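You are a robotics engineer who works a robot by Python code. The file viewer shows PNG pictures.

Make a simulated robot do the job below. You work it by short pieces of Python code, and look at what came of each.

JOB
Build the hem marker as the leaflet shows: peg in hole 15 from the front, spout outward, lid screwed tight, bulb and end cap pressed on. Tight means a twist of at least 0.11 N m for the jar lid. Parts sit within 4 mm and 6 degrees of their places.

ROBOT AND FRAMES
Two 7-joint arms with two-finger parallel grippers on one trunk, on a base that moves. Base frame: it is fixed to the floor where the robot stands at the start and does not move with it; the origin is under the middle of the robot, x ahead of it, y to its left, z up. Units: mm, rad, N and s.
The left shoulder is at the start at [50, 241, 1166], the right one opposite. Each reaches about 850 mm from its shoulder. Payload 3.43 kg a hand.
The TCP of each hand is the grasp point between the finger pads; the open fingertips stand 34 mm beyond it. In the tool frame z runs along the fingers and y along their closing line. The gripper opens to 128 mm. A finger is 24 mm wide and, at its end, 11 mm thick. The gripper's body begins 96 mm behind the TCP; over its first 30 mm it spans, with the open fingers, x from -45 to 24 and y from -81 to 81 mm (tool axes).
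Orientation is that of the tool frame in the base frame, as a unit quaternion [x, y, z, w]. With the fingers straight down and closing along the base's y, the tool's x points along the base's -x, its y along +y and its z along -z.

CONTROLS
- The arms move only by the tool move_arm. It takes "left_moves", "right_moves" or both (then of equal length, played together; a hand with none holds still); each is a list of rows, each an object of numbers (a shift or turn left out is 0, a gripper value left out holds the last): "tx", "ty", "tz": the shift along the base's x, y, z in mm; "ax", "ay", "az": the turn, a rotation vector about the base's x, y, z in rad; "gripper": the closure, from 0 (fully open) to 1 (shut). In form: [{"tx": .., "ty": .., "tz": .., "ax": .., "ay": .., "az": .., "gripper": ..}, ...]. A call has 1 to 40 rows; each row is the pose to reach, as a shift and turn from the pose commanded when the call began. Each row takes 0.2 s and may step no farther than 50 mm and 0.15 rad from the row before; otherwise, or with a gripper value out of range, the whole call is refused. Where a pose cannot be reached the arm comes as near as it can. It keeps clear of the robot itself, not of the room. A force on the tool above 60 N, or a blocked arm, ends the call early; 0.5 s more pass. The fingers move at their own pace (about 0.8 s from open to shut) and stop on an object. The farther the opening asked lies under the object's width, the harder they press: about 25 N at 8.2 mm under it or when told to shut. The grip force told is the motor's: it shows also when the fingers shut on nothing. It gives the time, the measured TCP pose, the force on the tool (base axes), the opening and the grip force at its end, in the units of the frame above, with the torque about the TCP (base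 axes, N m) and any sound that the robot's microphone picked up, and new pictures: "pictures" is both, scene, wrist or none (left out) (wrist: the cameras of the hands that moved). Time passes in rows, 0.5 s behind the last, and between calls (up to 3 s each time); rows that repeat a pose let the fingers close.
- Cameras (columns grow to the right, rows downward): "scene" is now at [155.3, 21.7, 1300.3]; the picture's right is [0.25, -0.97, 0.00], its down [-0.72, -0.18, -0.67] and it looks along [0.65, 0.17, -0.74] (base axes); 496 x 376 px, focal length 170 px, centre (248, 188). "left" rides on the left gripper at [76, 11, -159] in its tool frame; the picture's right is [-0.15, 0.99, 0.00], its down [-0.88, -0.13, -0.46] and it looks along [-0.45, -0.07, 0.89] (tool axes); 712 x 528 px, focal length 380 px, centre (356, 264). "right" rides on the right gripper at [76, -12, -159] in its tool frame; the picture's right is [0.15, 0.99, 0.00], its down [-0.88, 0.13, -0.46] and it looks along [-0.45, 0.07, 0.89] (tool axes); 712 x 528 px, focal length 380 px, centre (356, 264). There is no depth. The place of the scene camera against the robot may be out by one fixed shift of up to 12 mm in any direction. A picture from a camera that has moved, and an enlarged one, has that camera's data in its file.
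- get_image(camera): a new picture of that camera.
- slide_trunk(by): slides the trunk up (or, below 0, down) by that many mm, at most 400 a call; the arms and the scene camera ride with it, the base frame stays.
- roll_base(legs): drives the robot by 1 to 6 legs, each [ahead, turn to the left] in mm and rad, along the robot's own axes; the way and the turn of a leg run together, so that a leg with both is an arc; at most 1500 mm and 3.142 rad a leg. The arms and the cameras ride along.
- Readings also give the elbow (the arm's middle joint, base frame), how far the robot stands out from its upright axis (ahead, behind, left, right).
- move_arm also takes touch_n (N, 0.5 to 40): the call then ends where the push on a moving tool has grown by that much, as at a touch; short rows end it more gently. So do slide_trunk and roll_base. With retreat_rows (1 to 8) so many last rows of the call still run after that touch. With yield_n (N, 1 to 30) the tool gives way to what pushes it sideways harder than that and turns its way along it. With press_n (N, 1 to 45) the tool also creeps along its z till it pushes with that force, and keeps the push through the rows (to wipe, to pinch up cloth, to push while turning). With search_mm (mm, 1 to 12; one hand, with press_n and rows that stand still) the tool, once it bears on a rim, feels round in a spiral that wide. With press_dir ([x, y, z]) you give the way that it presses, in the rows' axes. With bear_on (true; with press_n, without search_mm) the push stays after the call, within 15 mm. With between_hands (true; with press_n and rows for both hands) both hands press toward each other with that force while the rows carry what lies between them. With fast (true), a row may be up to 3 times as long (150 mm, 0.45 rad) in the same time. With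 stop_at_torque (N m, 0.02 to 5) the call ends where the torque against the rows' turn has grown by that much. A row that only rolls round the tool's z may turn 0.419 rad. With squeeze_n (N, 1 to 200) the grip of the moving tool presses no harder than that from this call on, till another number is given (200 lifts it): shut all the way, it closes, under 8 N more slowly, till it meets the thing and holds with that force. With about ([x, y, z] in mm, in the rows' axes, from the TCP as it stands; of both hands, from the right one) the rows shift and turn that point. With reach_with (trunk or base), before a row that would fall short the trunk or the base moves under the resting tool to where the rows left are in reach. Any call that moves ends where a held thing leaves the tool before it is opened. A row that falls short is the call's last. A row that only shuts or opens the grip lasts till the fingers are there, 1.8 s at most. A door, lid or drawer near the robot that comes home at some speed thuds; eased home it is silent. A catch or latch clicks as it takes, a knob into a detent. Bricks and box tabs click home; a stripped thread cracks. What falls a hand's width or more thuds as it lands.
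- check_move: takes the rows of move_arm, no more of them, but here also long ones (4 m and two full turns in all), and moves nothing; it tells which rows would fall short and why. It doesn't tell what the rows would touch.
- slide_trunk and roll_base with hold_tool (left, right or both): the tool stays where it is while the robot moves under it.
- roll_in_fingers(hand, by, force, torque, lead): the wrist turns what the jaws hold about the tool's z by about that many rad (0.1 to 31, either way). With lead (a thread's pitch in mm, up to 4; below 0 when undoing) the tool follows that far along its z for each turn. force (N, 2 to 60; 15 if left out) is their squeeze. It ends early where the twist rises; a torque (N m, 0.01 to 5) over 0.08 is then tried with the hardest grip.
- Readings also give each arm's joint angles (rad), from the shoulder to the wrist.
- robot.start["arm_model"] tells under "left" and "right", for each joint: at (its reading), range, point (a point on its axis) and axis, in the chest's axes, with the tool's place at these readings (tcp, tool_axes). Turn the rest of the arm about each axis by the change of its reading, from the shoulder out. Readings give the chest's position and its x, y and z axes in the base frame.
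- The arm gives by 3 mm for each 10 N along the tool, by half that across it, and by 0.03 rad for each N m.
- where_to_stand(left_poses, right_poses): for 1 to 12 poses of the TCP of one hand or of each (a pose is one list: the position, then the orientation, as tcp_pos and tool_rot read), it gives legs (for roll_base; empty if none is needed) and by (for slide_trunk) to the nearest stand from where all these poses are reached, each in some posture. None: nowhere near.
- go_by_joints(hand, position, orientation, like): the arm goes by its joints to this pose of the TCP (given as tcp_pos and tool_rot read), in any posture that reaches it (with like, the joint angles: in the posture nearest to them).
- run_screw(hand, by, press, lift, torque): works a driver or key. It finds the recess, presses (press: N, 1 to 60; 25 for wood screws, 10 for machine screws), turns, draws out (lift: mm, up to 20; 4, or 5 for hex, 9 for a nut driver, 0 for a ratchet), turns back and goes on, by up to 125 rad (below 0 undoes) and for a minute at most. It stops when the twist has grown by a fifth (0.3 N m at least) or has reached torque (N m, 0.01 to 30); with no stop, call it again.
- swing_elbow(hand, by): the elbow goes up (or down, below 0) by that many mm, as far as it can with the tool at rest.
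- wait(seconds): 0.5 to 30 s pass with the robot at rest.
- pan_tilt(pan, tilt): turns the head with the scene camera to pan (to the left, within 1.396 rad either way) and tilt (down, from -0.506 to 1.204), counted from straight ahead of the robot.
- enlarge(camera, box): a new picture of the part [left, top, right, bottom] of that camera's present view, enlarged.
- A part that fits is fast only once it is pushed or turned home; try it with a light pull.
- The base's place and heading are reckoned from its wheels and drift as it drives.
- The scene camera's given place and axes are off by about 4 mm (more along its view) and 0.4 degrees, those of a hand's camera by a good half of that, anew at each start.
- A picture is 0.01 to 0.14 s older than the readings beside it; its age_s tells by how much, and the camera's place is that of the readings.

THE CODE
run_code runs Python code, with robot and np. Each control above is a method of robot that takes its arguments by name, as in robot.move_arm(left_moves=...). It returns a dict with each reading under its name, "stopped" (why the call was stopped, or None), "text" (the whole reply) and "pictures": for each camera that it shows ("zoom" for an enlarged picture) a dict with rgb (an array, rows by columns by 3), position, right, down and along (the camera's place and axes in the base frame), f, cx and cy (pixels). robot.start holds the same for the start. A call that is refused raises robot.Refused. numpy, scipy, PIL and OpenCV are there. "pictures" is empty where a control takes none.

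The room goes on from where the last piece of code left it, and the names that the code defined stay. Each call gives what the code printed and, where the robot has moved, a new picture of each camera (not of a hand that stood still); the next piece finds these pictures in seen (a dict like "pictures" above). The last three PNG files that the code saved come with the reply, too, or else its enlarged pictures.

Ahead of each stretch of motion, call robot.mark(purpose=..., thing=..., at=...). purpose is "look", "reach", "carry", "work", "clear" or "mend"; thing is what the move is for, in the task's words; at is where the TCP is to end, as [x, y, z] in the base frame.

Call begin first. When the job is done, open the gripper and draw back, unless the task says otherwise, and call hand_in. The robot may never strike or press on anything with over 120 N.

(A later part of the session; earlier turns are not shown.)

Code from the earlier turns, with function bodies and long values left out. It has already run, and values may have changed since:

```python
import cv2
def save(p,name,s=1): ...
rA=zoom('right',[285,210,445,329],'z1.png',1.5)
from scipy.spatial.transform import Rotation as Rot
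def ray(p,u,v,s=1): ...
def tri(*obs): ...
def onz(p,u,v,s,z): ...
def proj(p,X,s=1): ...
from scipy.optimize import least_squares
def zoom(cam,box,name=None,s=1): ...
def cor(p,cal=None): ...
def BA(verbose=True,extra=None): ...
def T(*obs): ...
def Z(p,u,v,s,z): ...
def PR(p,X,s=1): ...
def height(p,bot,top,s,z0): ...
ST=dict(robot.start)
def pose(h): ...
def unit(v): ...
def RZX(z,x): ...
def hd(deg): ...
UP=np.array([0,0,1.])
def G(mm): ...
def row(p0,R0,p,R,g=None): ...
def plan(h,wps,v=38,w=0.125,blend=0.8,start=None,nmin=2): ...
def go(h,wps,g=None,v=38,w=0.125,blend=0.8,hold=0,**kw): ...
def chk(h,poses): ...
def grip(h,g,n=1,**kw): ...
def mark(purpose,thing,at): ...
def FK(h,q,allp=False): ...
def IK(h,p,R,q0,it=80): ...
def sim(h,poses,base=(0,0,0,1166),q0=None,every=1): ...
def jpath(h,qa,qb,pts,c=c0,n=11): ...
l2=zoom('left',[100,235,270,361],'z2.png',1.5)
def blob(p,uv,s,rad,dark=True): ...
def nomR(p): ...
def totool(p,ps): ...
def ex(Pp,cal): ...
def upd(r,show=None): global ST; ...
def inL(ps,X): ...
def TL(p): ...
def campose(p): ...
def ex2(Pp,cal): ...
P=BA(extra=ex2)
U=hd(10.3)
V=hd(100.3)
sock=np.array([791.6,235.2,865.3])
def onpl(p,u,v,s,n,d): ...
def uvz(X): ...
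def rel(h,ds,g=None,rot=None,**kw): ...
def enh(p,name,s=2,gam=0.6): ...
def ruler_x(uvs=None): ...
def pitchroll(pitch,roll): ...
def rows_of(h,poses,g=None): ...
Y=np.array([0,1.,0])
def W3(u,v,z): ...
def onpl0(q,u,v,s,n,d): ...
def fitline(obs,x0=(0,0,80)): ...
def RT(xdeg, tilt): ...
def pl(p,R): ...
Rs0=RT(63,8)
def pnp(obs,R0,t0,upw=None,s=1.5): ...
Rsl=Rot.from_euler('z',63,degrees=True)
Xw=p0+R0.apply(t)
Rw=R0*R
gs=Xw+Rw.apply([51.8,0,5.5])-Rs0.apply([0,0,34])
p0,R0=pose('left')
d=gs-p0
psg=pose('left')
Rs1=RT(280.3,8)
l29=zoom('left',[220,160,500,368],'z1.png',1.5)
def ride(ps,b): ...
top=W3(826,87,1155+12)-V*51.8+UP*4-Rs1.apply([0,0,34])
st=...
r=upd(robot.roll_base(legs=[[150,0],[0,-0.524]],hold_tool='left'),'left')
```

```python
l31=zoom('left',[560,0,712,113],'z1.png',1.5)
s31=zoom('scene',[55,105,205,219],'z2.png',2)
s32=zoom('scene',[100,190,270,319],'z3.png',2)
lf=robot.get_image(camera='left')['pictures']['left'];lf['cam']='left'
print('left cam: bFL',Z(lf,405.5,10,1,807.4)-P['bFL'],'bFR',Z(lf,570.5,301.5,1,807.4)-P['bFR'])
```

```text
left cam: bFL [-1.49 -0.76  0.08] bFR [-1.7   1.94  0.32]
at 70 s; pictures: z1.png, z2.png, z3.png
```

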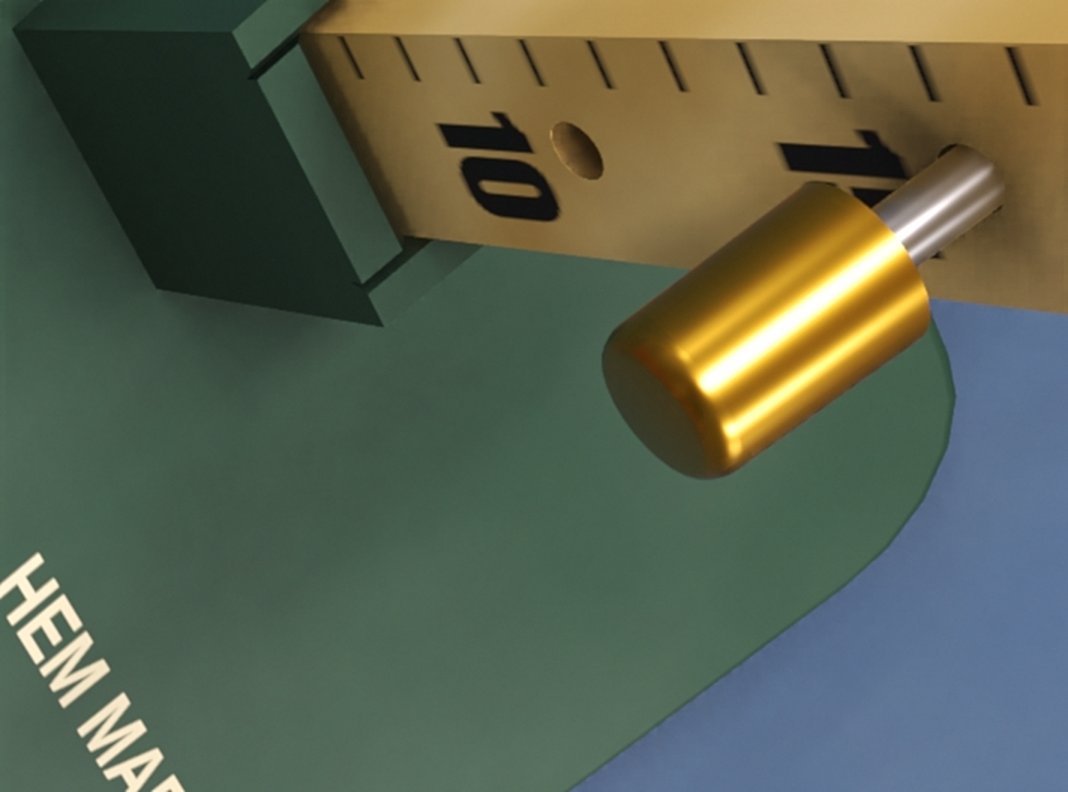

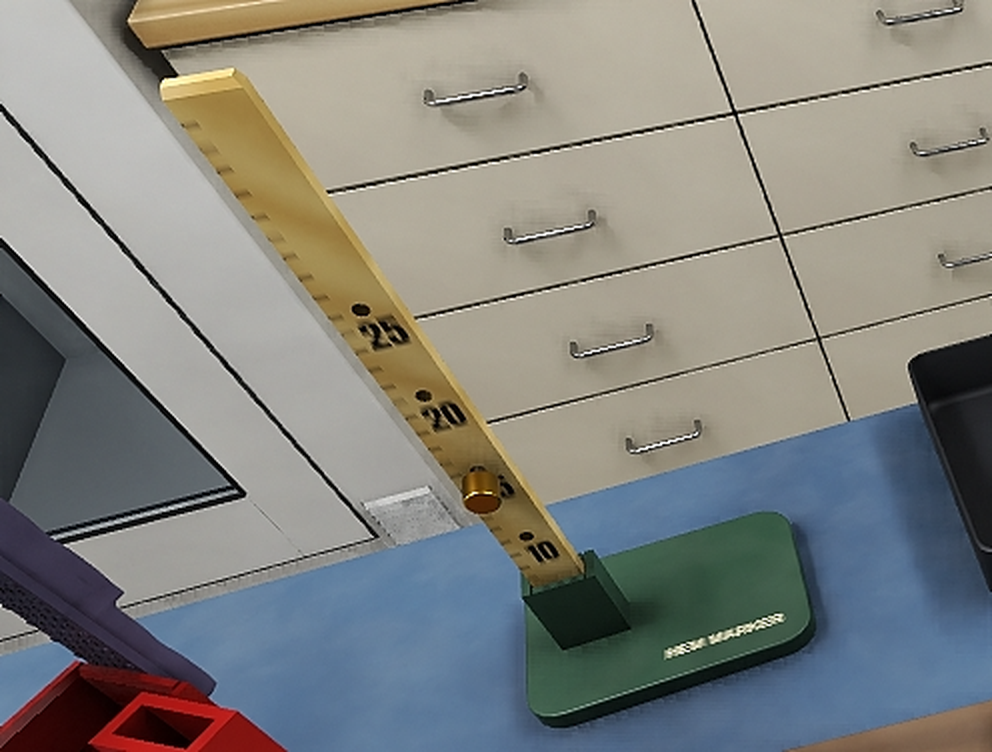

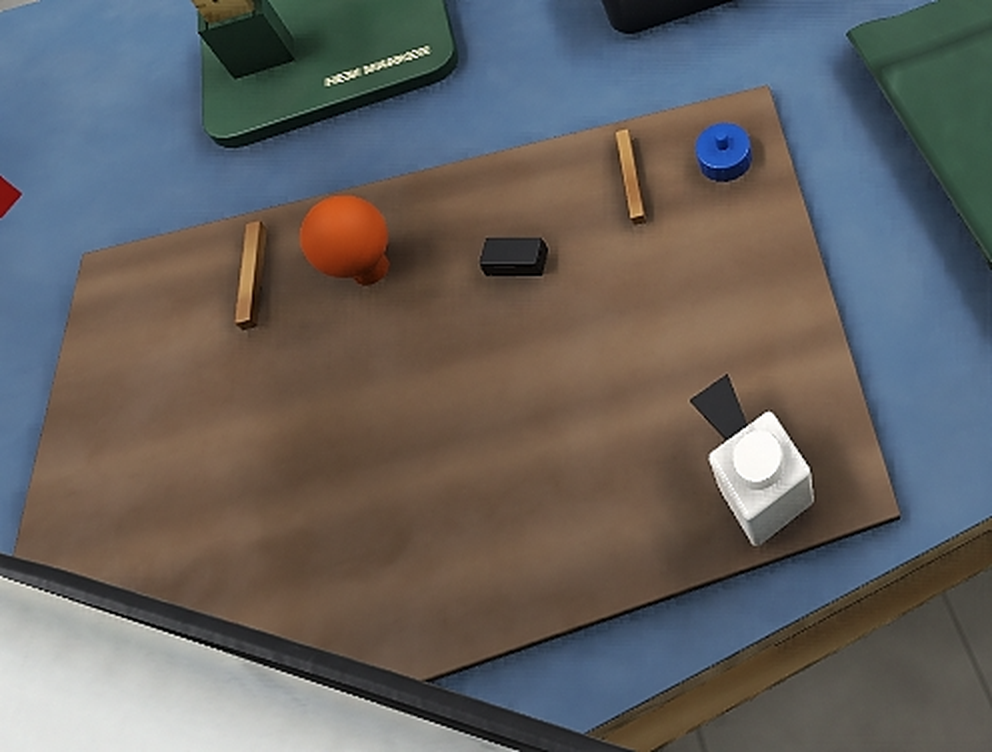

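```python
p0,R0=pose('left')
Rf=Rot.from_euler('z',10.3,degrees=True)  # foot frame: x back, y left, origin at socket mouth centre
obs=[(l31,(232,32),(-11,19,0)),(l31,(384,326),(-11,-19,0)),(l31,(14,30),(-11,19,-49)),(l31,(158,288),(-11,-19,-49)),(l31,(577,151),(-5,0,35.6)),(l31,(971,180),(-5,0,85.6))]
t,R,res=pnp(obs,R0.inv()*Rf,R0.inv().apply(sock-p0),(R0.inv().apply(UP),0.003));print(res)
print('socket',p0+R0.apply(t),uvz(p0+R0.apply(t)),(R0*R).as_euler('zyx',degrees=True))
def circ(c,ax,r,n=60):
    ax=unit(ax);a=unit(np.cross(ax,[0.3,0.5,0.81]));b=np.cross(ax,a);th=np.linspace(0,2*np.pi,n,endpoint=False)
    return np.array(c)+r*(np.outer(np.cos(th),a)+np.outer(np.sin(th),b))
def knob(g,pit,yaw,Lk=16):
    ax=-np.array([np.cos(pit)*np.cos(yaw),np.cos(pit)*np.sin(yaw),np.sin(pit)]);c=np.array([0,0,85.6])
    return np.vstack([circ(c+ax*(5+g),ax,8)]+[circ(c+ax*(5+g+Lk-2+2*np.sin(a)),ax,6+2*np.cos(a)) for a in np.linspace(0,np.pi/2,5)])
pts=[(602,355),(612,400),(650,452),(705,479),(735,473),(830,408),(924,333),(930,300),(903,243),(870,205),(822,182),(802,187),(710,256),(615,331)]
def f(x):
    uv=PR(TL(l31),t+R.apply(knob(*x)),1.5);hull=cv2.convexHull(uv.astype(np.float32))
    return np.r_[[cv2.pointPolygonTest(hull,(float(a),float(b)),True) for a,b in pts],(x[3]-16)*3]
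s=least_squares(f,[7,0.05,0.01,16],diff_step=1e-2);print(s.x[0],np.degrees(s.x[1:3]),s.x[3],s.fun)
for n,uv in [('bFL',(82,254)),('bFR',(769,85)),('bNR',(900,516)),('nip',(723,139)),('jar',(757,455)),('sp2',(690,400))]: print(n,Z(s32,*uv,2,P[n][2])-P[n])
```

```text
[ 0.1   0.36 -0.17 -0.    0.17  0.05 -0.04  0.1  -0.34  0.24  0.25 -0.57 -0.77 -0.23  0.1 ]
socket [794.69 234.96 863.76] [823.89  89.08 863.76] [10.25 -0.1   0.1 ]
8.541191797191958 [2.9  0.18] 15.747333715851497 [-1.    0.61 -0.35  0.82  0.29 -2.8   0.56  0.58  1.45 -1.38 -1.57  1.56  0.39 -0.1  -0.76]
bFL [0.53 4.22 0.  ]
bFR [1.55 3.08 0.  ]
bNR [1.07 3.48 0.  ]
nip [-0.95  2.66  0.  ]
jar [1.69 3.28 0.  ]
sp2 [0.99 3.36 0.  ]
at 70 s; pictures: none, as the robot has not moved
```

```python
SM=[(71.2,22.4,26),(71.2,-22.4,26),(26.4,-22.4,26),(26.4,22.4,26),(71.2,22.4,0),(71.2,-22.4,0),(17.3,9.3,42),(17.3,-9.3,42),(13.3,5.3,42),(13.3,-5.3,42)]
uvs=[(319,233),(686,182),(711,475),(389,517),(338,143),(664,98),(494,632),(634,614),(528,651),(607,641)]
tS,RS,res=pnp([(l29,a,b) for a,b in zip(uvs,SM)],psg[1].inv()*Rsl,[-60,0,40],(psg[1].inv().apply(UP),0.003));print(tS,res,RS.apply(UP))
Rs1=Rot.from_euler('z',280.3,degrees=True)*RS.inv();print((Rs1*RT(280.3,8).inv()).as_rotvec(degrees=True))
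rtop=W3(824,89,1154)
top=rtop+UP*12-Rs1.apply(tS);print(top)
for du in (20,25,30): print([inL((top-U*du,Rs1),rtop+V*v) for v in (-13,13)])
p0,R0=pose('left')
a=W3(680,130,1165);b=top-U*75+UP*4
W=[(a,RT(150,8)),(b,RT(262,8)),(top-U*24,Rs1)]
pA=plan('left',W,w=0.135);print(len(pA))
def box(x,y,z,n=5): return np.array([[a,b,c] for a in np.linspace(*x,n) for b in np.linspace(*y,2*n+1) for c in np.linspace(*z,n)])
def handpts(op):
    return np.vstack([box((-20,24),(-81,81),(-142,-96)),box((-50,0),(-20,20),(-140,-96)),box((55,105),(-10,32),(-200,-148)),box((-12,12),(op/2,op/2+18),(-96,34)),box((-12,12),(-op/2-18,-op/2),(-96,34)),circ([0,0,-160],[0,0,1],38),circ([0,0,-190],[0,0,1],40)])
def drul(X):
    X=np.array(X);d=np.stack([np.abs(X@U-rtop@U)-5,np.abs(X@V-rtop@V)-13,X[:,2]-rtop[2]],1);return np.linalg.norm(np.maximum(d,0),axis=1).min()
slp=tS+RS.apply(box((-17.3,71),(-22,22),(0,42)))
print([ (round(drul(p+R.apply(handpts(45)))),round(drul(p+R.apply(slp)))) for p,R in pA])
print([round(drul(top-UP*z+Rs1.apply(handpts(45)))) for z in range(0,220,20)])
chk('left',pA+[(top,Rs1)]+[(top-UP*z,Rs1) for z in (50,100,150,215)])
```

```text
[-50.74   0.02  45.77] [ 0.24  0.3  -0.06  0.3   0.44  0.24  1.04 -0.92 -0.42  0.24 -0.05 -0.98  0.02  0.17 -0.67  1.12 -0.01 -0.54 -0.48 -0.04  0.4   0.38 -0.05] [-0.14  0.   -0.99]
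[-0.25  0.05 -0.12]
[ 804.87  179.35 1204.49]
[array([333.94, 274.59]), array([340.87, 305.18])]
[array([326.24, 275.62]), array([333.6 , 306.11])]
[array([318.57, 276.65]), array([326.35, 307.04])]
30
[(121, 182), (119, 177), (117, 173), (113, 165), (112, 155), (114, 141), (119, 127), (122, 113), (118, 100), (115, 88), (113, 77), (111, 68), (109, 60), (107, 53), (105, 48), (102, 45), (99, 41), (92, 35), (85, 29), (78, 25), (72, 21), (66, 19), (61, 19), (58, 21), (55, 23), (53, 26), (47, 24), (39, 18), (34, 13), (33, 12)]
[37, 32, 32, 32, 32, 32, 32, 14, 7, 7, 7]
every row is in reach
at 70 s; pictures: scene
```

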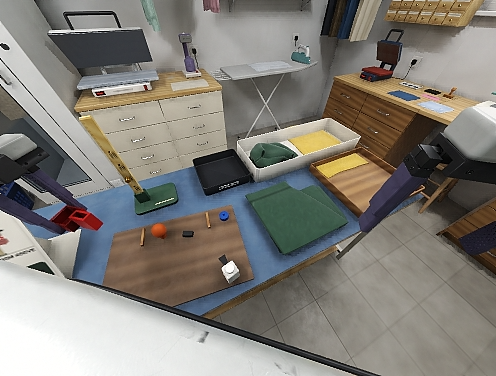

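```python
r=go('left',W,w=0.135,hold=1,pictures='wrist')
print(top-U*24,campose(r['pictures']['left'])[0],(pose('left')[1]*Rs1.inv()).as_rotvec(degrees=True))
l33=zoom('left',[280,250,430,361],'z1.png',1.5)
l34=zoom('left',[210,100,510,322],'z2.png',1.5)
s33=zoom('scene',[50,80,140,148],'z3.png',2)
```

```text
t 76.8 stopped: None | pos [780.6, 177.2, 1204.6] rot [0.764, -0.641, -0.051, -0.045] F [0.3, -0.6, 0.1] M [-0.01, 0.0, -0.02] open 44.3 grip 24.7 q [-0.543, 2.402, 0.463, 1.215, 2.196, -1.688, 2.32]
[ 781.25  175.05 1204.49] [ 779.73  175.47 1205.94] [ 0.09 -0.27 -0.19]
at 77 s; pictures: scene, left, z1.png, z2.png, z3.png
```

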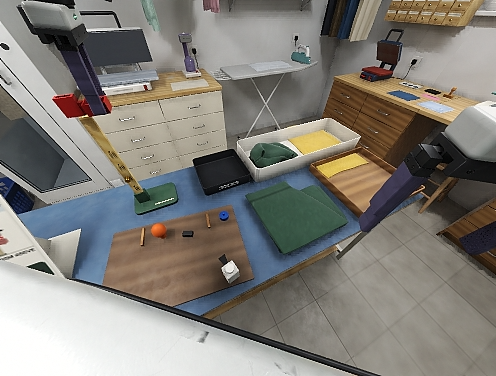

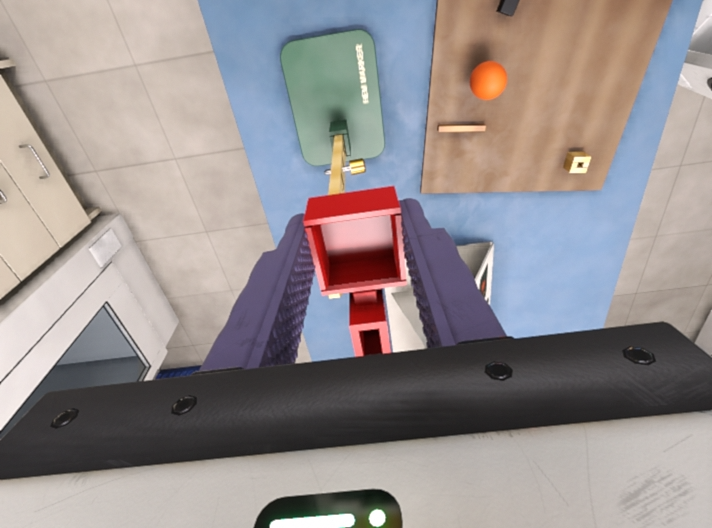

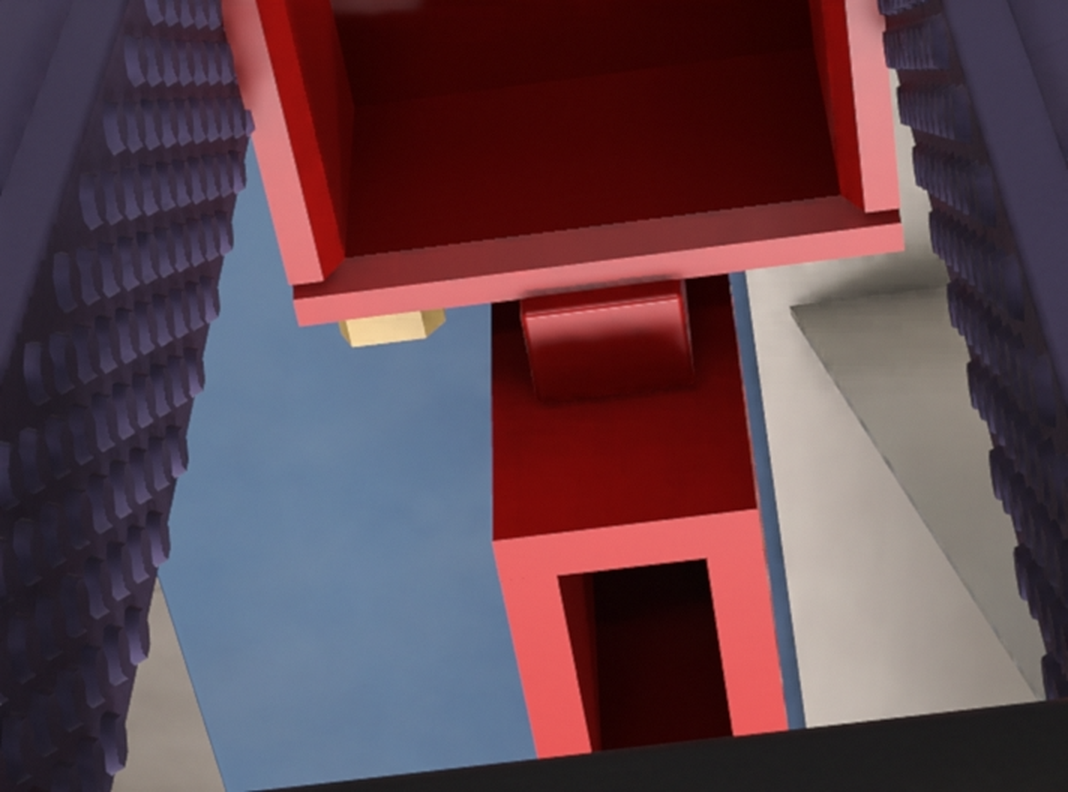

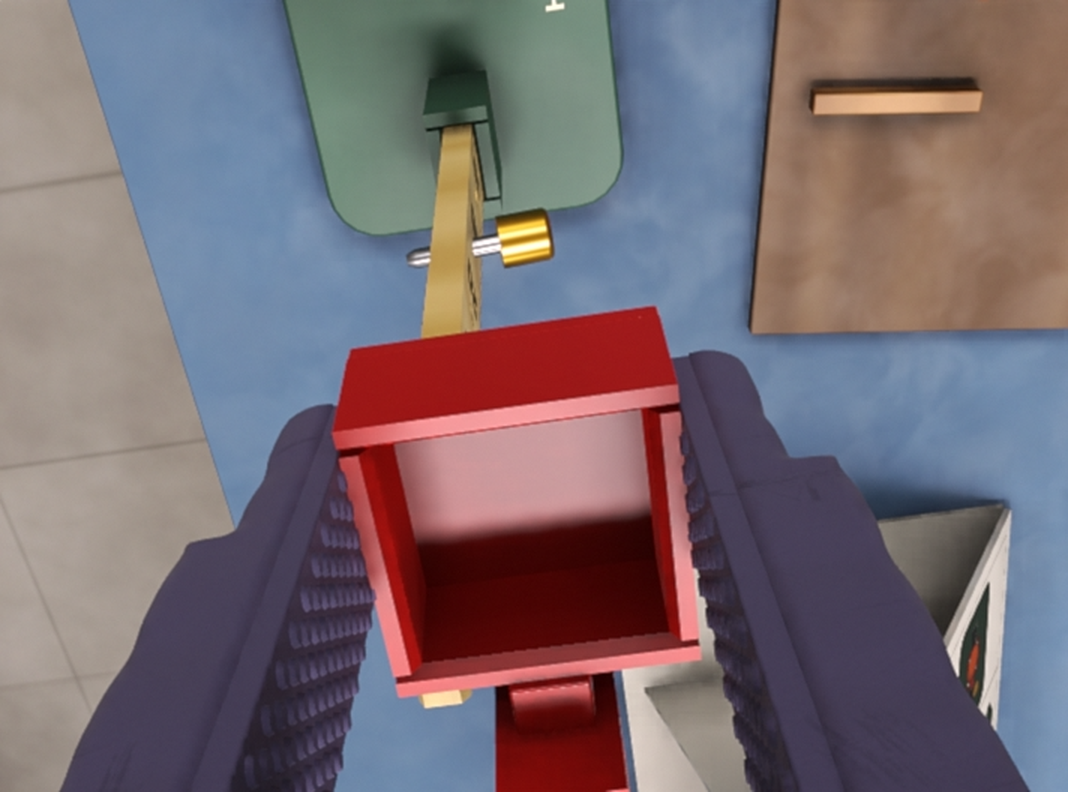

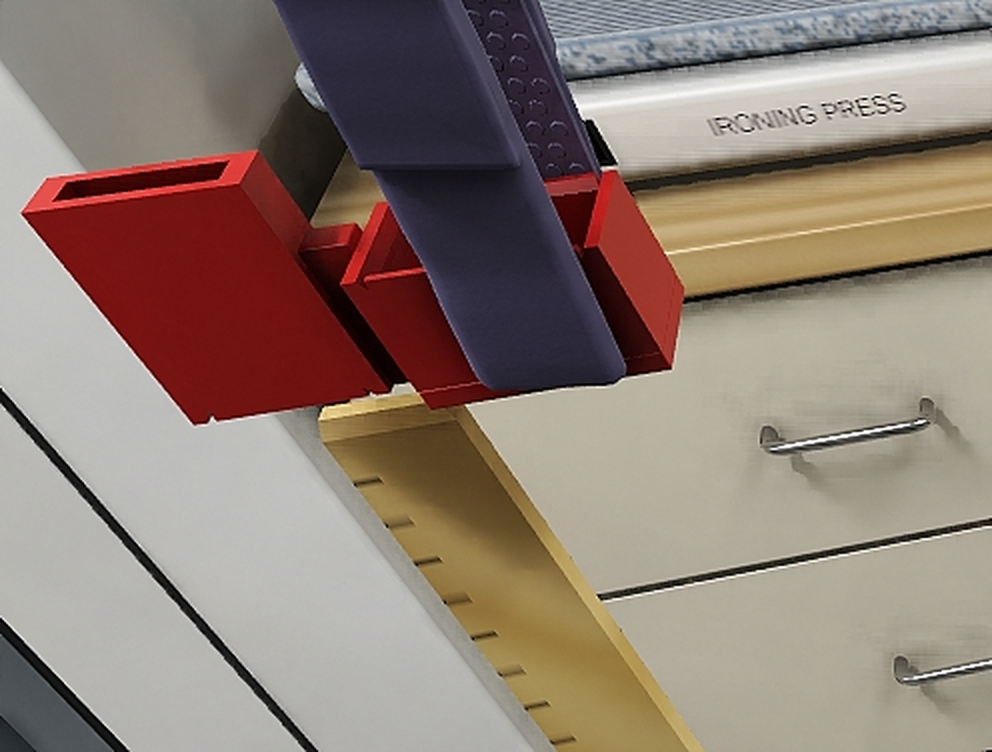

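```python
def regscene(p,obs,s=2):
    q=cor(p)
    def f(d):
        qq=dict(q);qq['position']=q['position']+d
        return np.r_[np.concatenate([(proj(qq,X,s)-uv)/s for uv,X in obs]),d/5]
    sol=least_squares(f,np.zeros(3));q['position']=q['position']+sol.x;return q,sol.x,np.abs(sol.fun[:-3]).max()
def inworld(p,ps):
    q=cor(TL(p));q['position']=ps[0]+ps[1].apply(q['position'])
    for k in ('right','down','along'): q[k]=ps[1].apply(q[k])
    return q
ps=pose('left');SW=lambda m: ps[0]+ps[1].apply(tS+RS.apply(m))
q,d,e=regscene(s33,[((22,213),SW((-17.3,-9.3,42))),((48,178),SW((-17.3,9.3,42))),((258,150),SW((17.3,9.3,42))),((241,181),SW((17.3,-9.3,42))),((193,424),SW((-17.3,-9.3,0))),((672,369),SW((71.2,-22.4,0))),((687,293),SW((71.2,22.4,0))),((612,169),SW((71.2,22.4,26))),((341,285),SW((26.4,-22.4,26))),((429,409),SW((26.4,-22.4,0)))]);print(d,e)
lw=inworld(l33,ps)
A=tri((q,319,420,2),(lw,427,338,1.5));B=tri((q,323,407,2),(lw,352,347,1.5));print(uvz(A[0]),A[1],uvz(B[0]),B[1])
rt=(A[0]+B[0])/2-V*11.5
print('ruler top',uvz(rt),'sleeve',uvz(SW((0,0,0))),'delta',uvz(rt-SW((0,0,0))))
print([proj(lw,SW(m),1.5) for m in [(17.3,9.3,42),(17.3,-9.3,42),(26.4,22.4,26)]])
lw=inworld(l34,ps);print('socket',[uvz(onz(lw,*uv,1.5,864)) for uv in [(422,115),(493,107),(502,198)]])
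```

```text
[-0.59 -7.15  0.83] 1.8054265984022777
[ 819.7    99.62 1152.58] [0.07, 0.07] [ 826.86   99.86 1152.47] [0.08, 0.08]
ruler top [ 823.28   88.24 1152.53] sleeve [ 800.12   91.25 1166.15] delta [ 23.16  -3.02 -13.62]
[array([494.91, 542.27]), array([754.84, 511.19]), array([301.34, 324.28])]
socket [array([834.91,  68.55, 864.  ]), array([809.85,  69.59, 864.  ]), array([811.72, 102.  , 864.  ])]
at 77 s; pictures: none, as the robot has not moved
```

```python
d=W3(23.2,-3.0,-9.5)
r=rel('left',[d*[.35,.35,.1],d*[.8,.8,.5],d,d,d],pictures='wrist')
s35=zoom('scene',[55,90,135,151],'z1.png',2)
l35=zoom('left',[280,110,430,221],'z2.png',1.5)
print(uvz(pose('left')[0]-ps[0]))
```

```text
t 77.8 stopped: None | pos [804.1, 176.6, 1191.9] rot [0.764, -0.641, -0.05, -0.045] F [-0.7, -0.8, -0.1] M [-0.01, 0.0, 0.02] open 44.3 grip 25.1 q [-0.635, 2.429, 0.476, 1.103, 2.203, -1.672, 2.262]
   > left_mean force: [0.18, -0.02, -0.25]
   > right_mean force: [0.05, 0.52, -0.22]
[ 23.01  -4.79 -12.7 ]
at 78 s; pictures: scene, left, z1.png, z2.png
```

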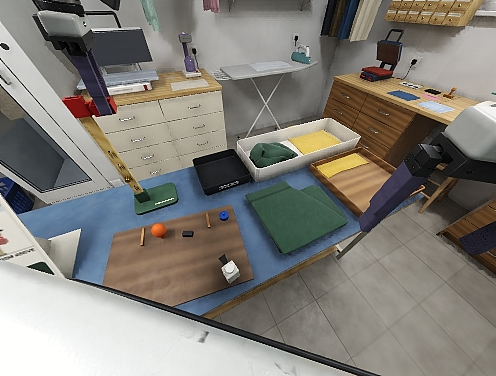

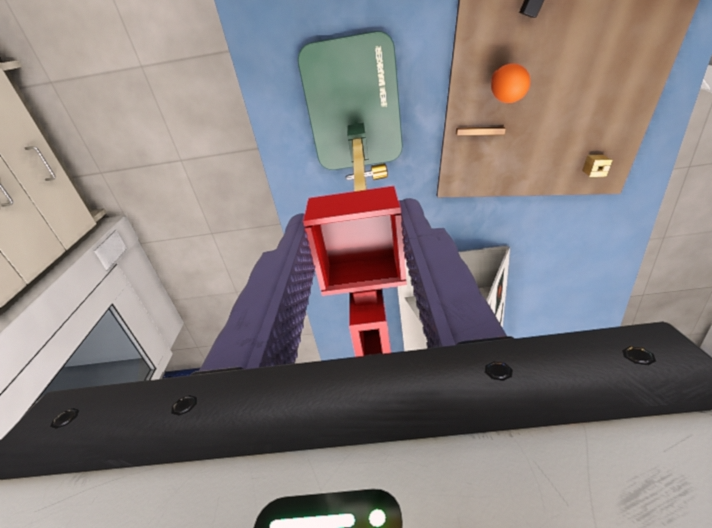

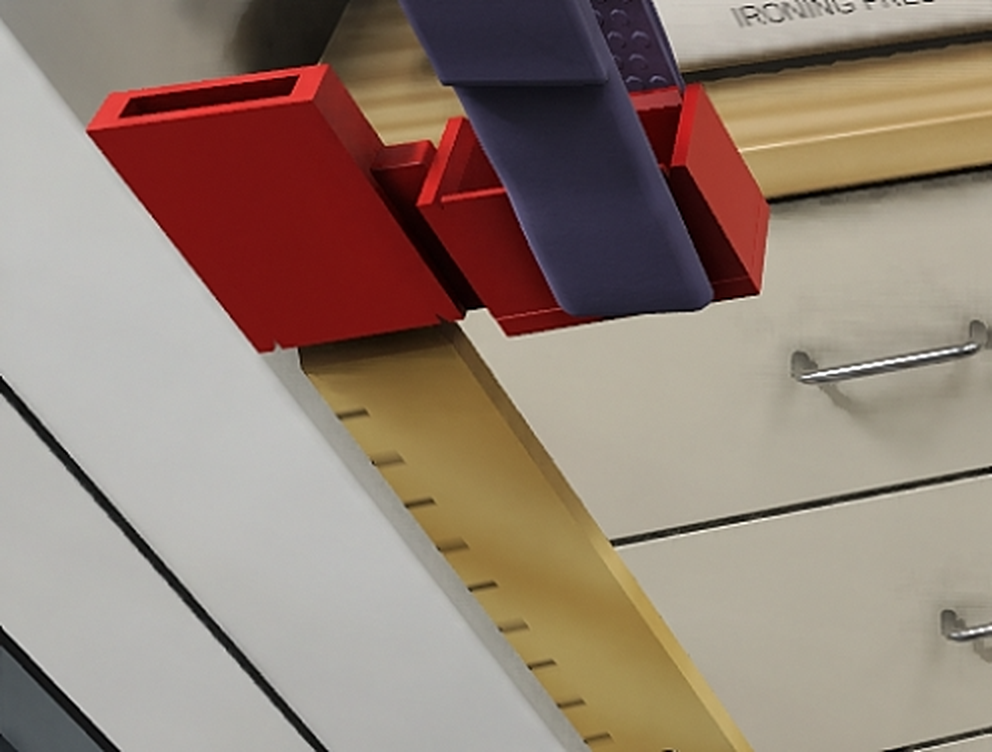

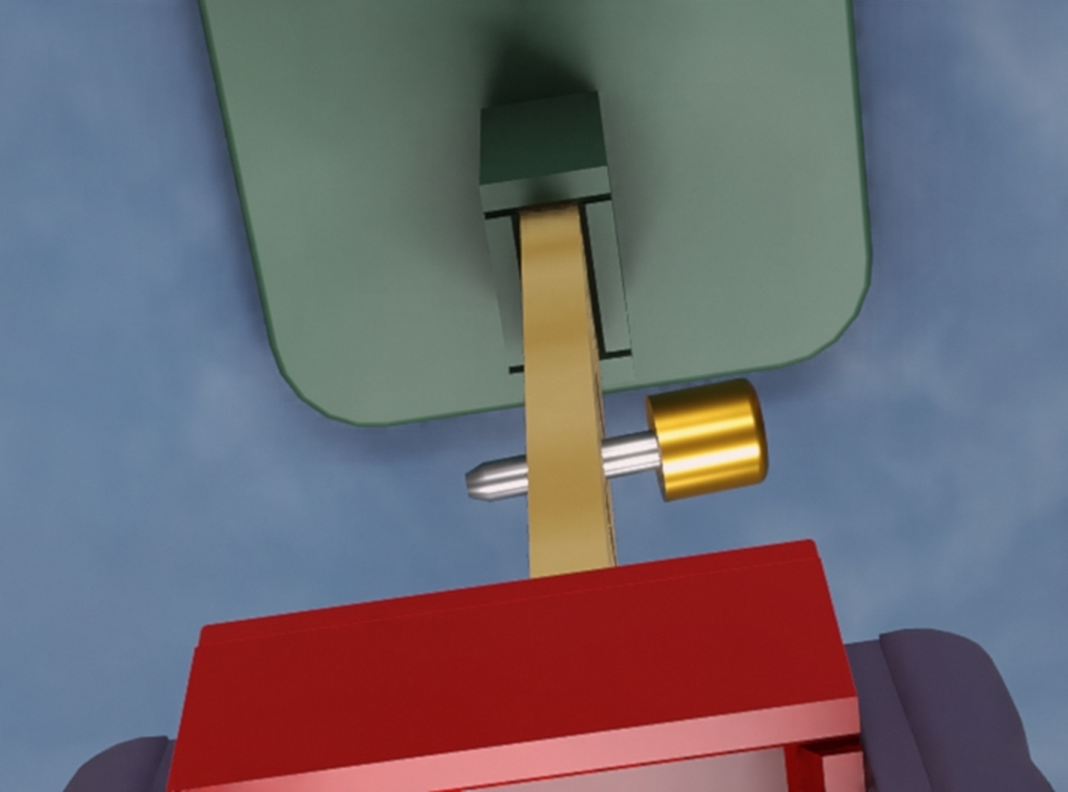

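```python
ps=pose('left')
q,d,e=regscene(s35,[((86,130),SW((-17.3,-9.3,42))),((111,94),SW((-17.3,9.3,42))),((328,63),SW((17.3,9.3,42))),((312,98),SW((17.3,-9.3,42))),((258,353),SW((-17.3,-9.3,0))),((759,294),SW((71.2,-22.4,0))),((771,211),SW((71.2,22.4,0))),((700,82),SW((71.2,22.4,26))),((417,207),SW((26.4,-22.4,26))),((506,337),SW((26.4,-22.4,0)))]);print(d,e)
c=SW((0,0,0));x=onpl0(q,302,370,2,U,c@U-5);print(uvz(x-c))
dv=float(np.clip((x-c)@V-13,-2,2))
r=rel('left',[V*dv-UP*z for z in (0,1.5,3,5,7,10,14,19,24)],touch_n=3,pictures='wrist')
s36=zoom('scene',[55,90,135,151],'z1.png',2)
print(uvz(pose('left')[0]-ps[0]),uvz(ST['left_ft_force']))
```

```text
[ 0.33 -6.83 -0.68] 1.0803966248955135
[-5.   14.64 -6.14]
t 80.0 stopped: None | pos [803.0, 178.4, 1171.2] rot [0.764, -0.641, -0.05, -0.045] F [-0.9, -0.5, -0.5] M [0.01, 0.02, 0.02] open 44.3 grip 24.8 q [-0.641, 2.402, 0.464, 1.166, 2.187, -1.62, 2.29]
[ -0.76   1.97 -20.7 ] [-0.97 -0.33 -0.5 ]
at 80 s; pictures: scene, left, z1.png
```

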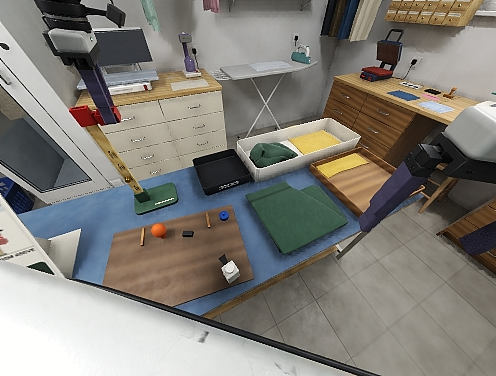

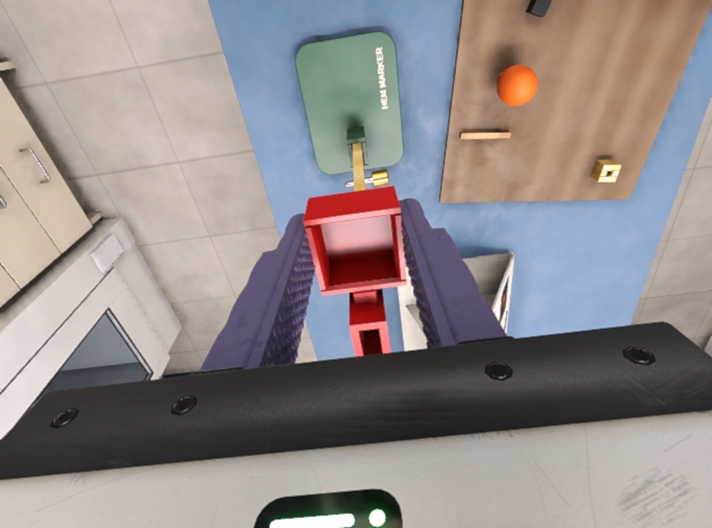

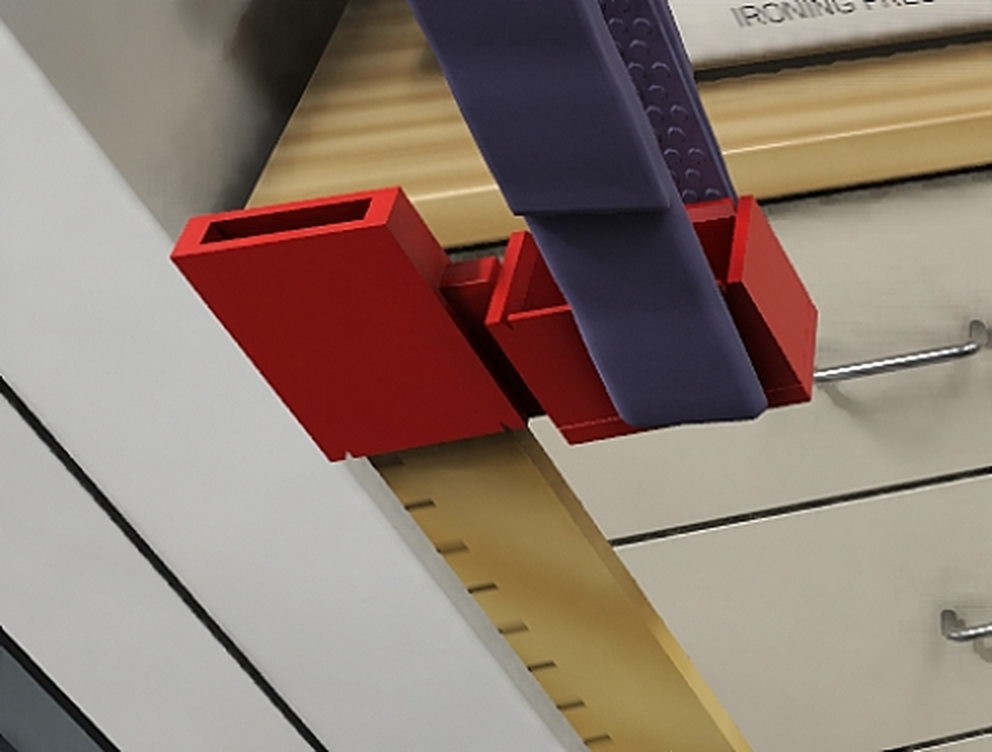

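```python
r=rel('left',[-UP*z for z in (10,30,50,70,90,110,120)],touch_n=3,pictures='wrist')
s36=zoom('scene',[40,80,180,186],'z1.png',2)
print(uvz(pose('left')[0]-ps[0]),uvz(ST['left_ft_force']),uvz(ST['left_moment']))
```

```text
t 85.3 stopped: None | pos [803.1, 178.8, 1049.0] rot [0.764, -0.641, -0.051, -0.045] F [-0.1, -0.7, -0.5] M [0.01, -0.02, 0.01] open 44.3 grip 24.7 q [-0.787, 2.323, 0.421, 1.333, 2.115, -1.349, 2.384]
[  -0.59    2.34 -142.9 ] [-0.22 -0.67 -0.5 ] [ 0.01 -0.02  0.01]
at 85 s; pictures: scene, left, z1.png
```

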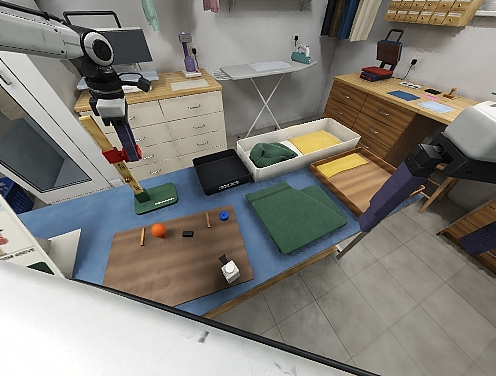

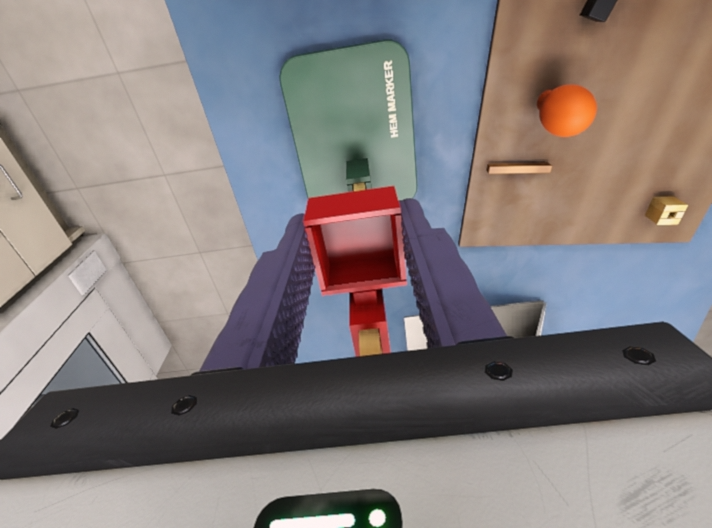

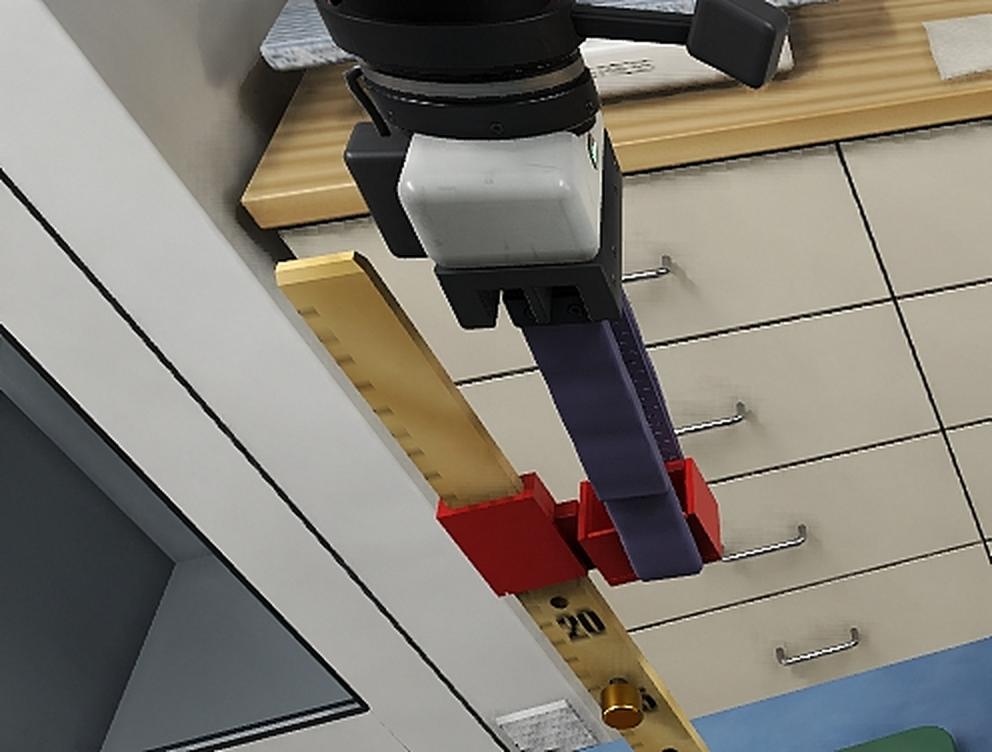

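```python
psA=pose('left');sA36=s36
r=rel('left',[-UP*z for z in (10,25,40,48,52,54,56,58,60,62,64)],touch_n=2,pictures='wrist')
s37=zoom('scene',[105,150,185,211],'z1.png',2)
print(uvz(pose('left')[0]-psA[0]),uvz(ST['left_ft_force']),uvz(ST['left_moment']));ps=pose('left');print(uvz(SW((0,0,0))),uvz(SW((48.8,0,0))))
```

```text
t 87.7 stopped: stopped in row 4 (left hand): the force on the tool changed by as much as was asked; the commanded pose now lies on the row's line, as far along as the tool got | pos [802.1, 178.5, 1012.1] rot [0.764, -0.641, -0.051, -0.045] F [1.1, -0.1, 0.9] M [0.06, -0.1, -0.06] open 44.3 grip 24.7 q [-0.857, 2.313, 0.414, 1.354, 2.094, -1.265, 2.405]
[ -1.04  -0.12 -36.9 ] [ 1.06 -0.3   0.9 ] [ 0.04 -0.11 -0.06]
[821.5   88.69 973.65] [821.34  39.89 973.61]
at 88 s; pictures: scene, left, z1.png
```

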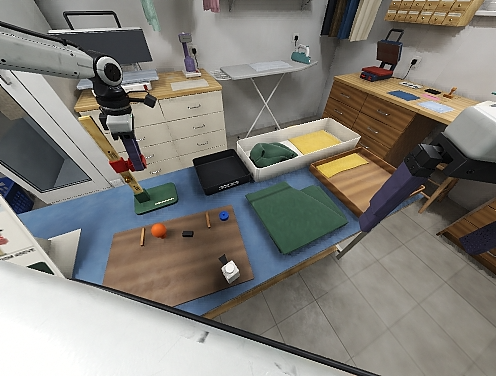

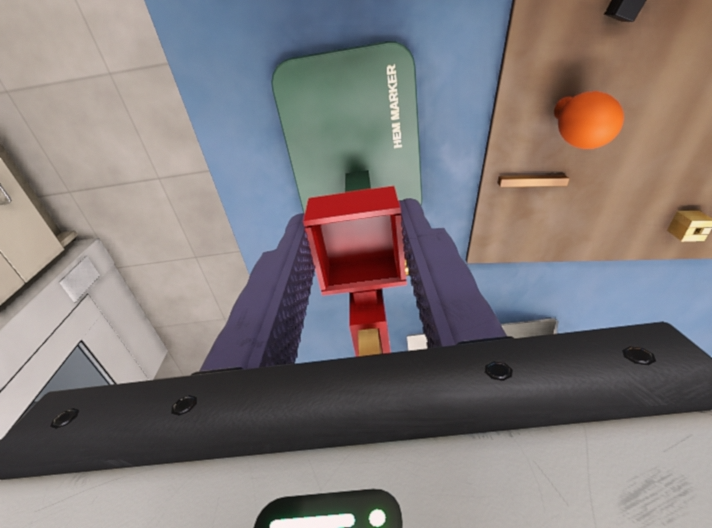

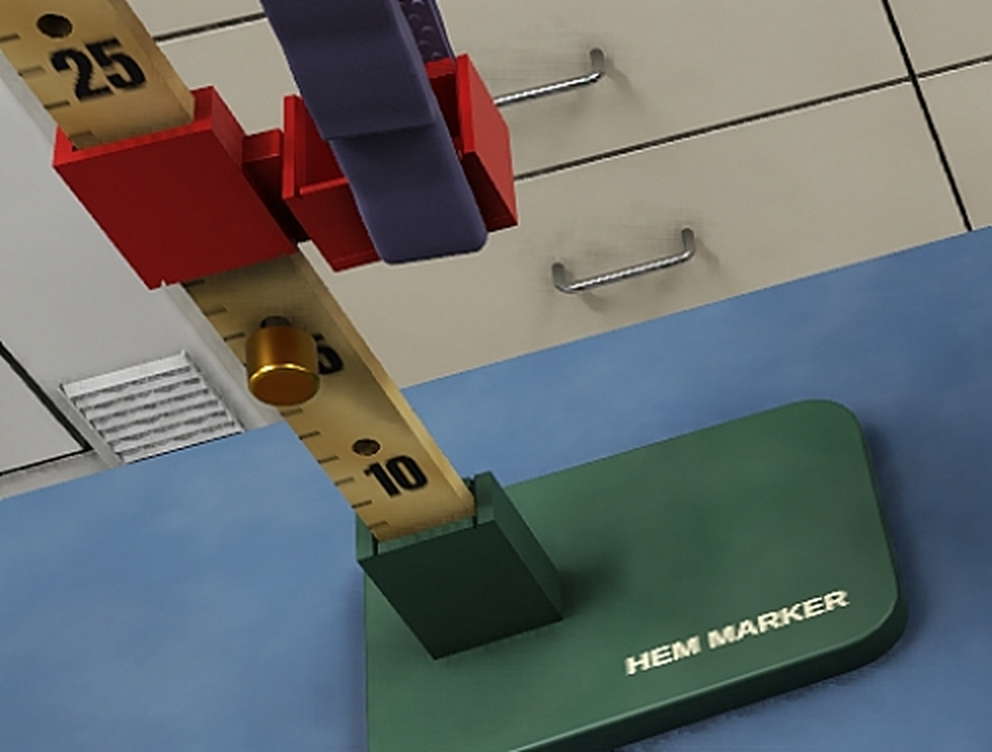

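```python
s38=zoom('scene',[60,70,160,146]);enh(s38,'z1.png')
```

```text
at 88 s; pictures: z1.png
```

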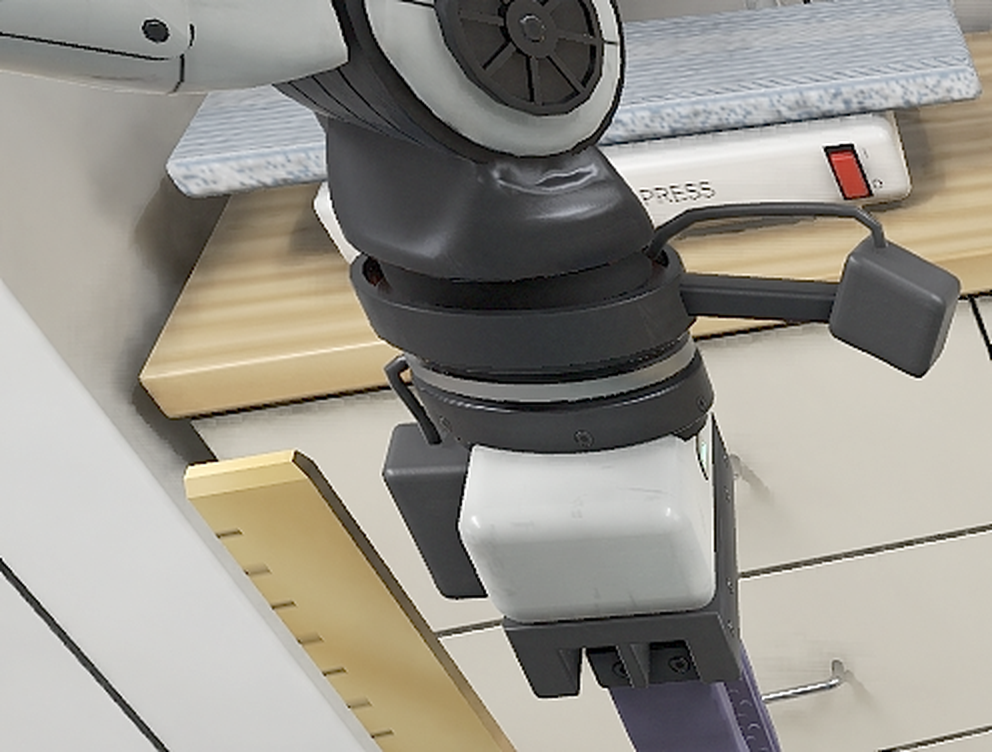

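```python
q=cor(s38);q['position']=q['position']+[0,-7,0];q=totool(q,pose('left'))
print('cam housing',[onpl0(q,*uv,2,Y,y) for uv,y in [((921,377),28),((829,330),28),((845,255),28),((935,300),28),((688,313),15),((830,315),15),((385,475),18),((447,598),18)]])
r=rel('left',[U*1.3-V*0.3-UP*z for z in (1,5,10,14,17,19,21,23,25,27,29)],touch_n=3.5,pictures='wrist')
s37=zoom('scene',[105,150,185,211]);enh(s37,'z1.png',gam=.8)
print(uvz(pose('left')[0]-psA[0]),uvz(ST['left_ft_force']),uvz(ST['left_moment']));ps=pose('left');print(uvz(SW((0,0,0))),uvz(SW((48.8,0,0))))
```

```text
cam housing [array([  84.01,   28.  , -157.26]), array([  65.67,   28.  , -169.64]), array([  73.99,   28.  , -187.4 ]), array([  91.86,   28.  , -176.42]), array([  34.5 ,   15.  , -169.87]), array([  66.15,   15.  , -168.71]), array([ -42.1 ,   18.  , -134.04]), array([ -41.8 ,   18.  , -101.08])]
t 90.3 stopped: stopped in row 11 (left hand): the force on the tool changed by as much as was asked; the commanded pose now lies on the row's line, as far along as the tool got | pos [803.5, 178.6, 990.2] rot [0.766, -0.639, -0.053, -0.045] F [0.0, 0.1, 0.8] M [0.02, -0.01, 0.0] open 44.3 grip 24.6 q [-0.916, 2.318, 0.417, 1.337, 2.093, -1.222, 2.407]
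[  0.36  -0.27 -58.8 ] [0.02 0.1  0.8 ] [ 0.02 -0.01  0.  ]
[822.49  88.65 951.92] [822.61  39.85 951.74]
at 90 s; pictures: scene, left, z1.png
```

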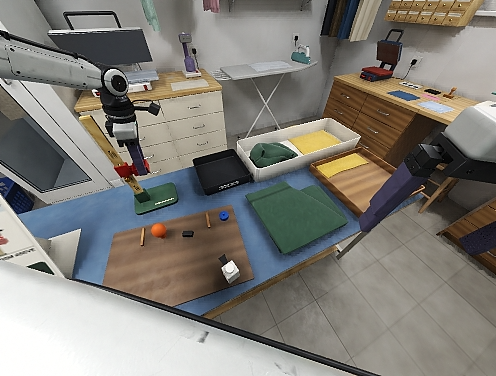

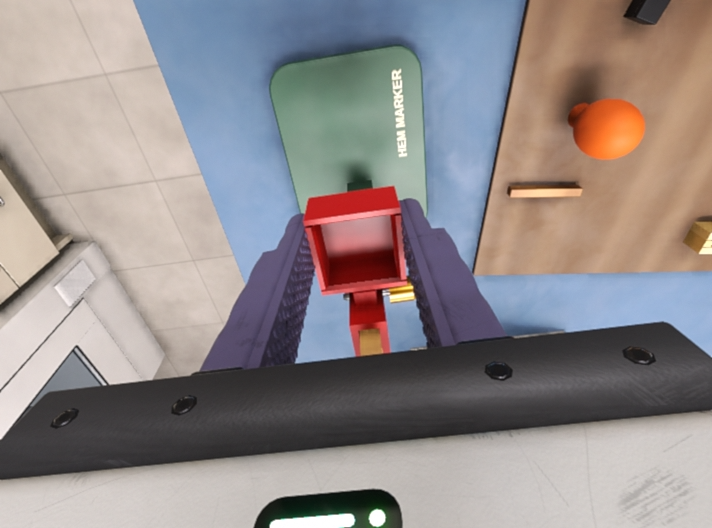

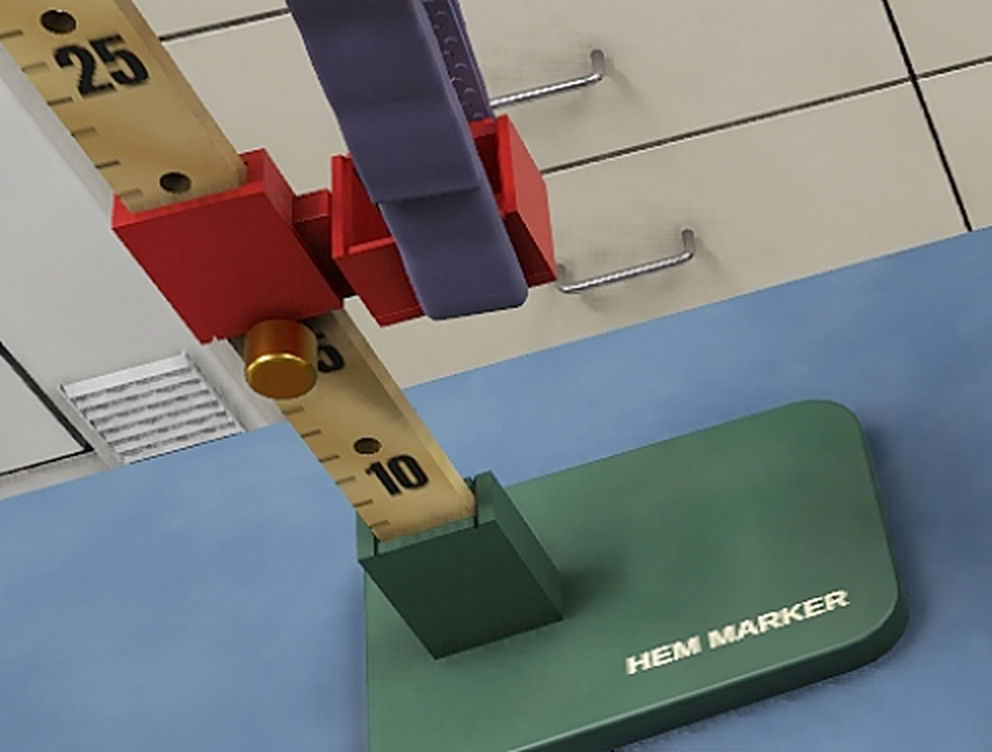

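```python
l39=zoom('left',[310,255,440,351]);enh(l39,'z1.png',1.5,.8)
cupW=SW((48.8,0,0));slvW=SW((0,0,0))
p0,R0=pose('left')
mark('clear','slider',p0+UP*50-V*40)
r=grip('left',G(66))
l40=zoom('left',[220,160,500,368],'z2.png',1.5);ps40=pose('left')
jar=np.array([438.5,-42.5,807.8])
Rj=RT(200,0)
gj=jar+UP*(52-19+34)
W=[(p0+UP*45-V*18,R0),(p0+UP*60-V*75-U*30,RT(275,6)),(gj+UP*85+U*30,RT(208,0)),(gj+UP*50,Rj)]
pA=plan('left',W);print(len(pA))
print([round(drul(p+R.apply(handpts(66)))) for p,R in pA])
chk('left',pA+[(gj,Rj),(gj+UP*80,Rj)])
print('jar corners',[Z(l2,*uv,1.5,857) for uv in [(83,425),(440,348),(592,664)]],[Z(rA,*uv,1.5,857) for uv in [(249,237),(424,196),(469,354),(297,392)]])
```

```text
t 91.1 stopped: None | pos [804.0, 178.7, 988.9] rot [0.766, -0.639, -0.053, -0.045] F [0.8, -0.1, 0.2] M [-0.02, 0.0, 0.01] open 66.2 grip 0.1 q [-0.916, 2.318, 0.417, 1.337, 2.093, -1.222, 2.405]
   > left_mean force: [-0.24, 0.18, -0.13]
   > right_mean force: [0.21, 0.0, -0.07]
16
[16, 34, 58, 81, 101, 124, 151, 179, 209, 240, 272, 304, 334, 361, 379, 388]
left hand would fall short: row 15, 16, 17, 18 (row 15: joint 1, 2 at its end (1 is at the shoulder); short by 28.0 mm and 0.087 rad; another posture of the arm reaches the last pose; with reach_with the robot looks for a place from which the rows are in reach)
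jar corners [array([415.75, -38.19, 857.  ]), array([446.94, -23.66, 857.  ]), array([460.34, -55.82, 857.  ])] [array([429.33, -65.9 , 857.  ]), array([416.09, -34.17, 857.  ]), array([447.98, -20.89, 857.  ]), array([461.17, -53.03, 857.  ])]
at 91 s; pictures: scene, left, z1.png, z2.png
```

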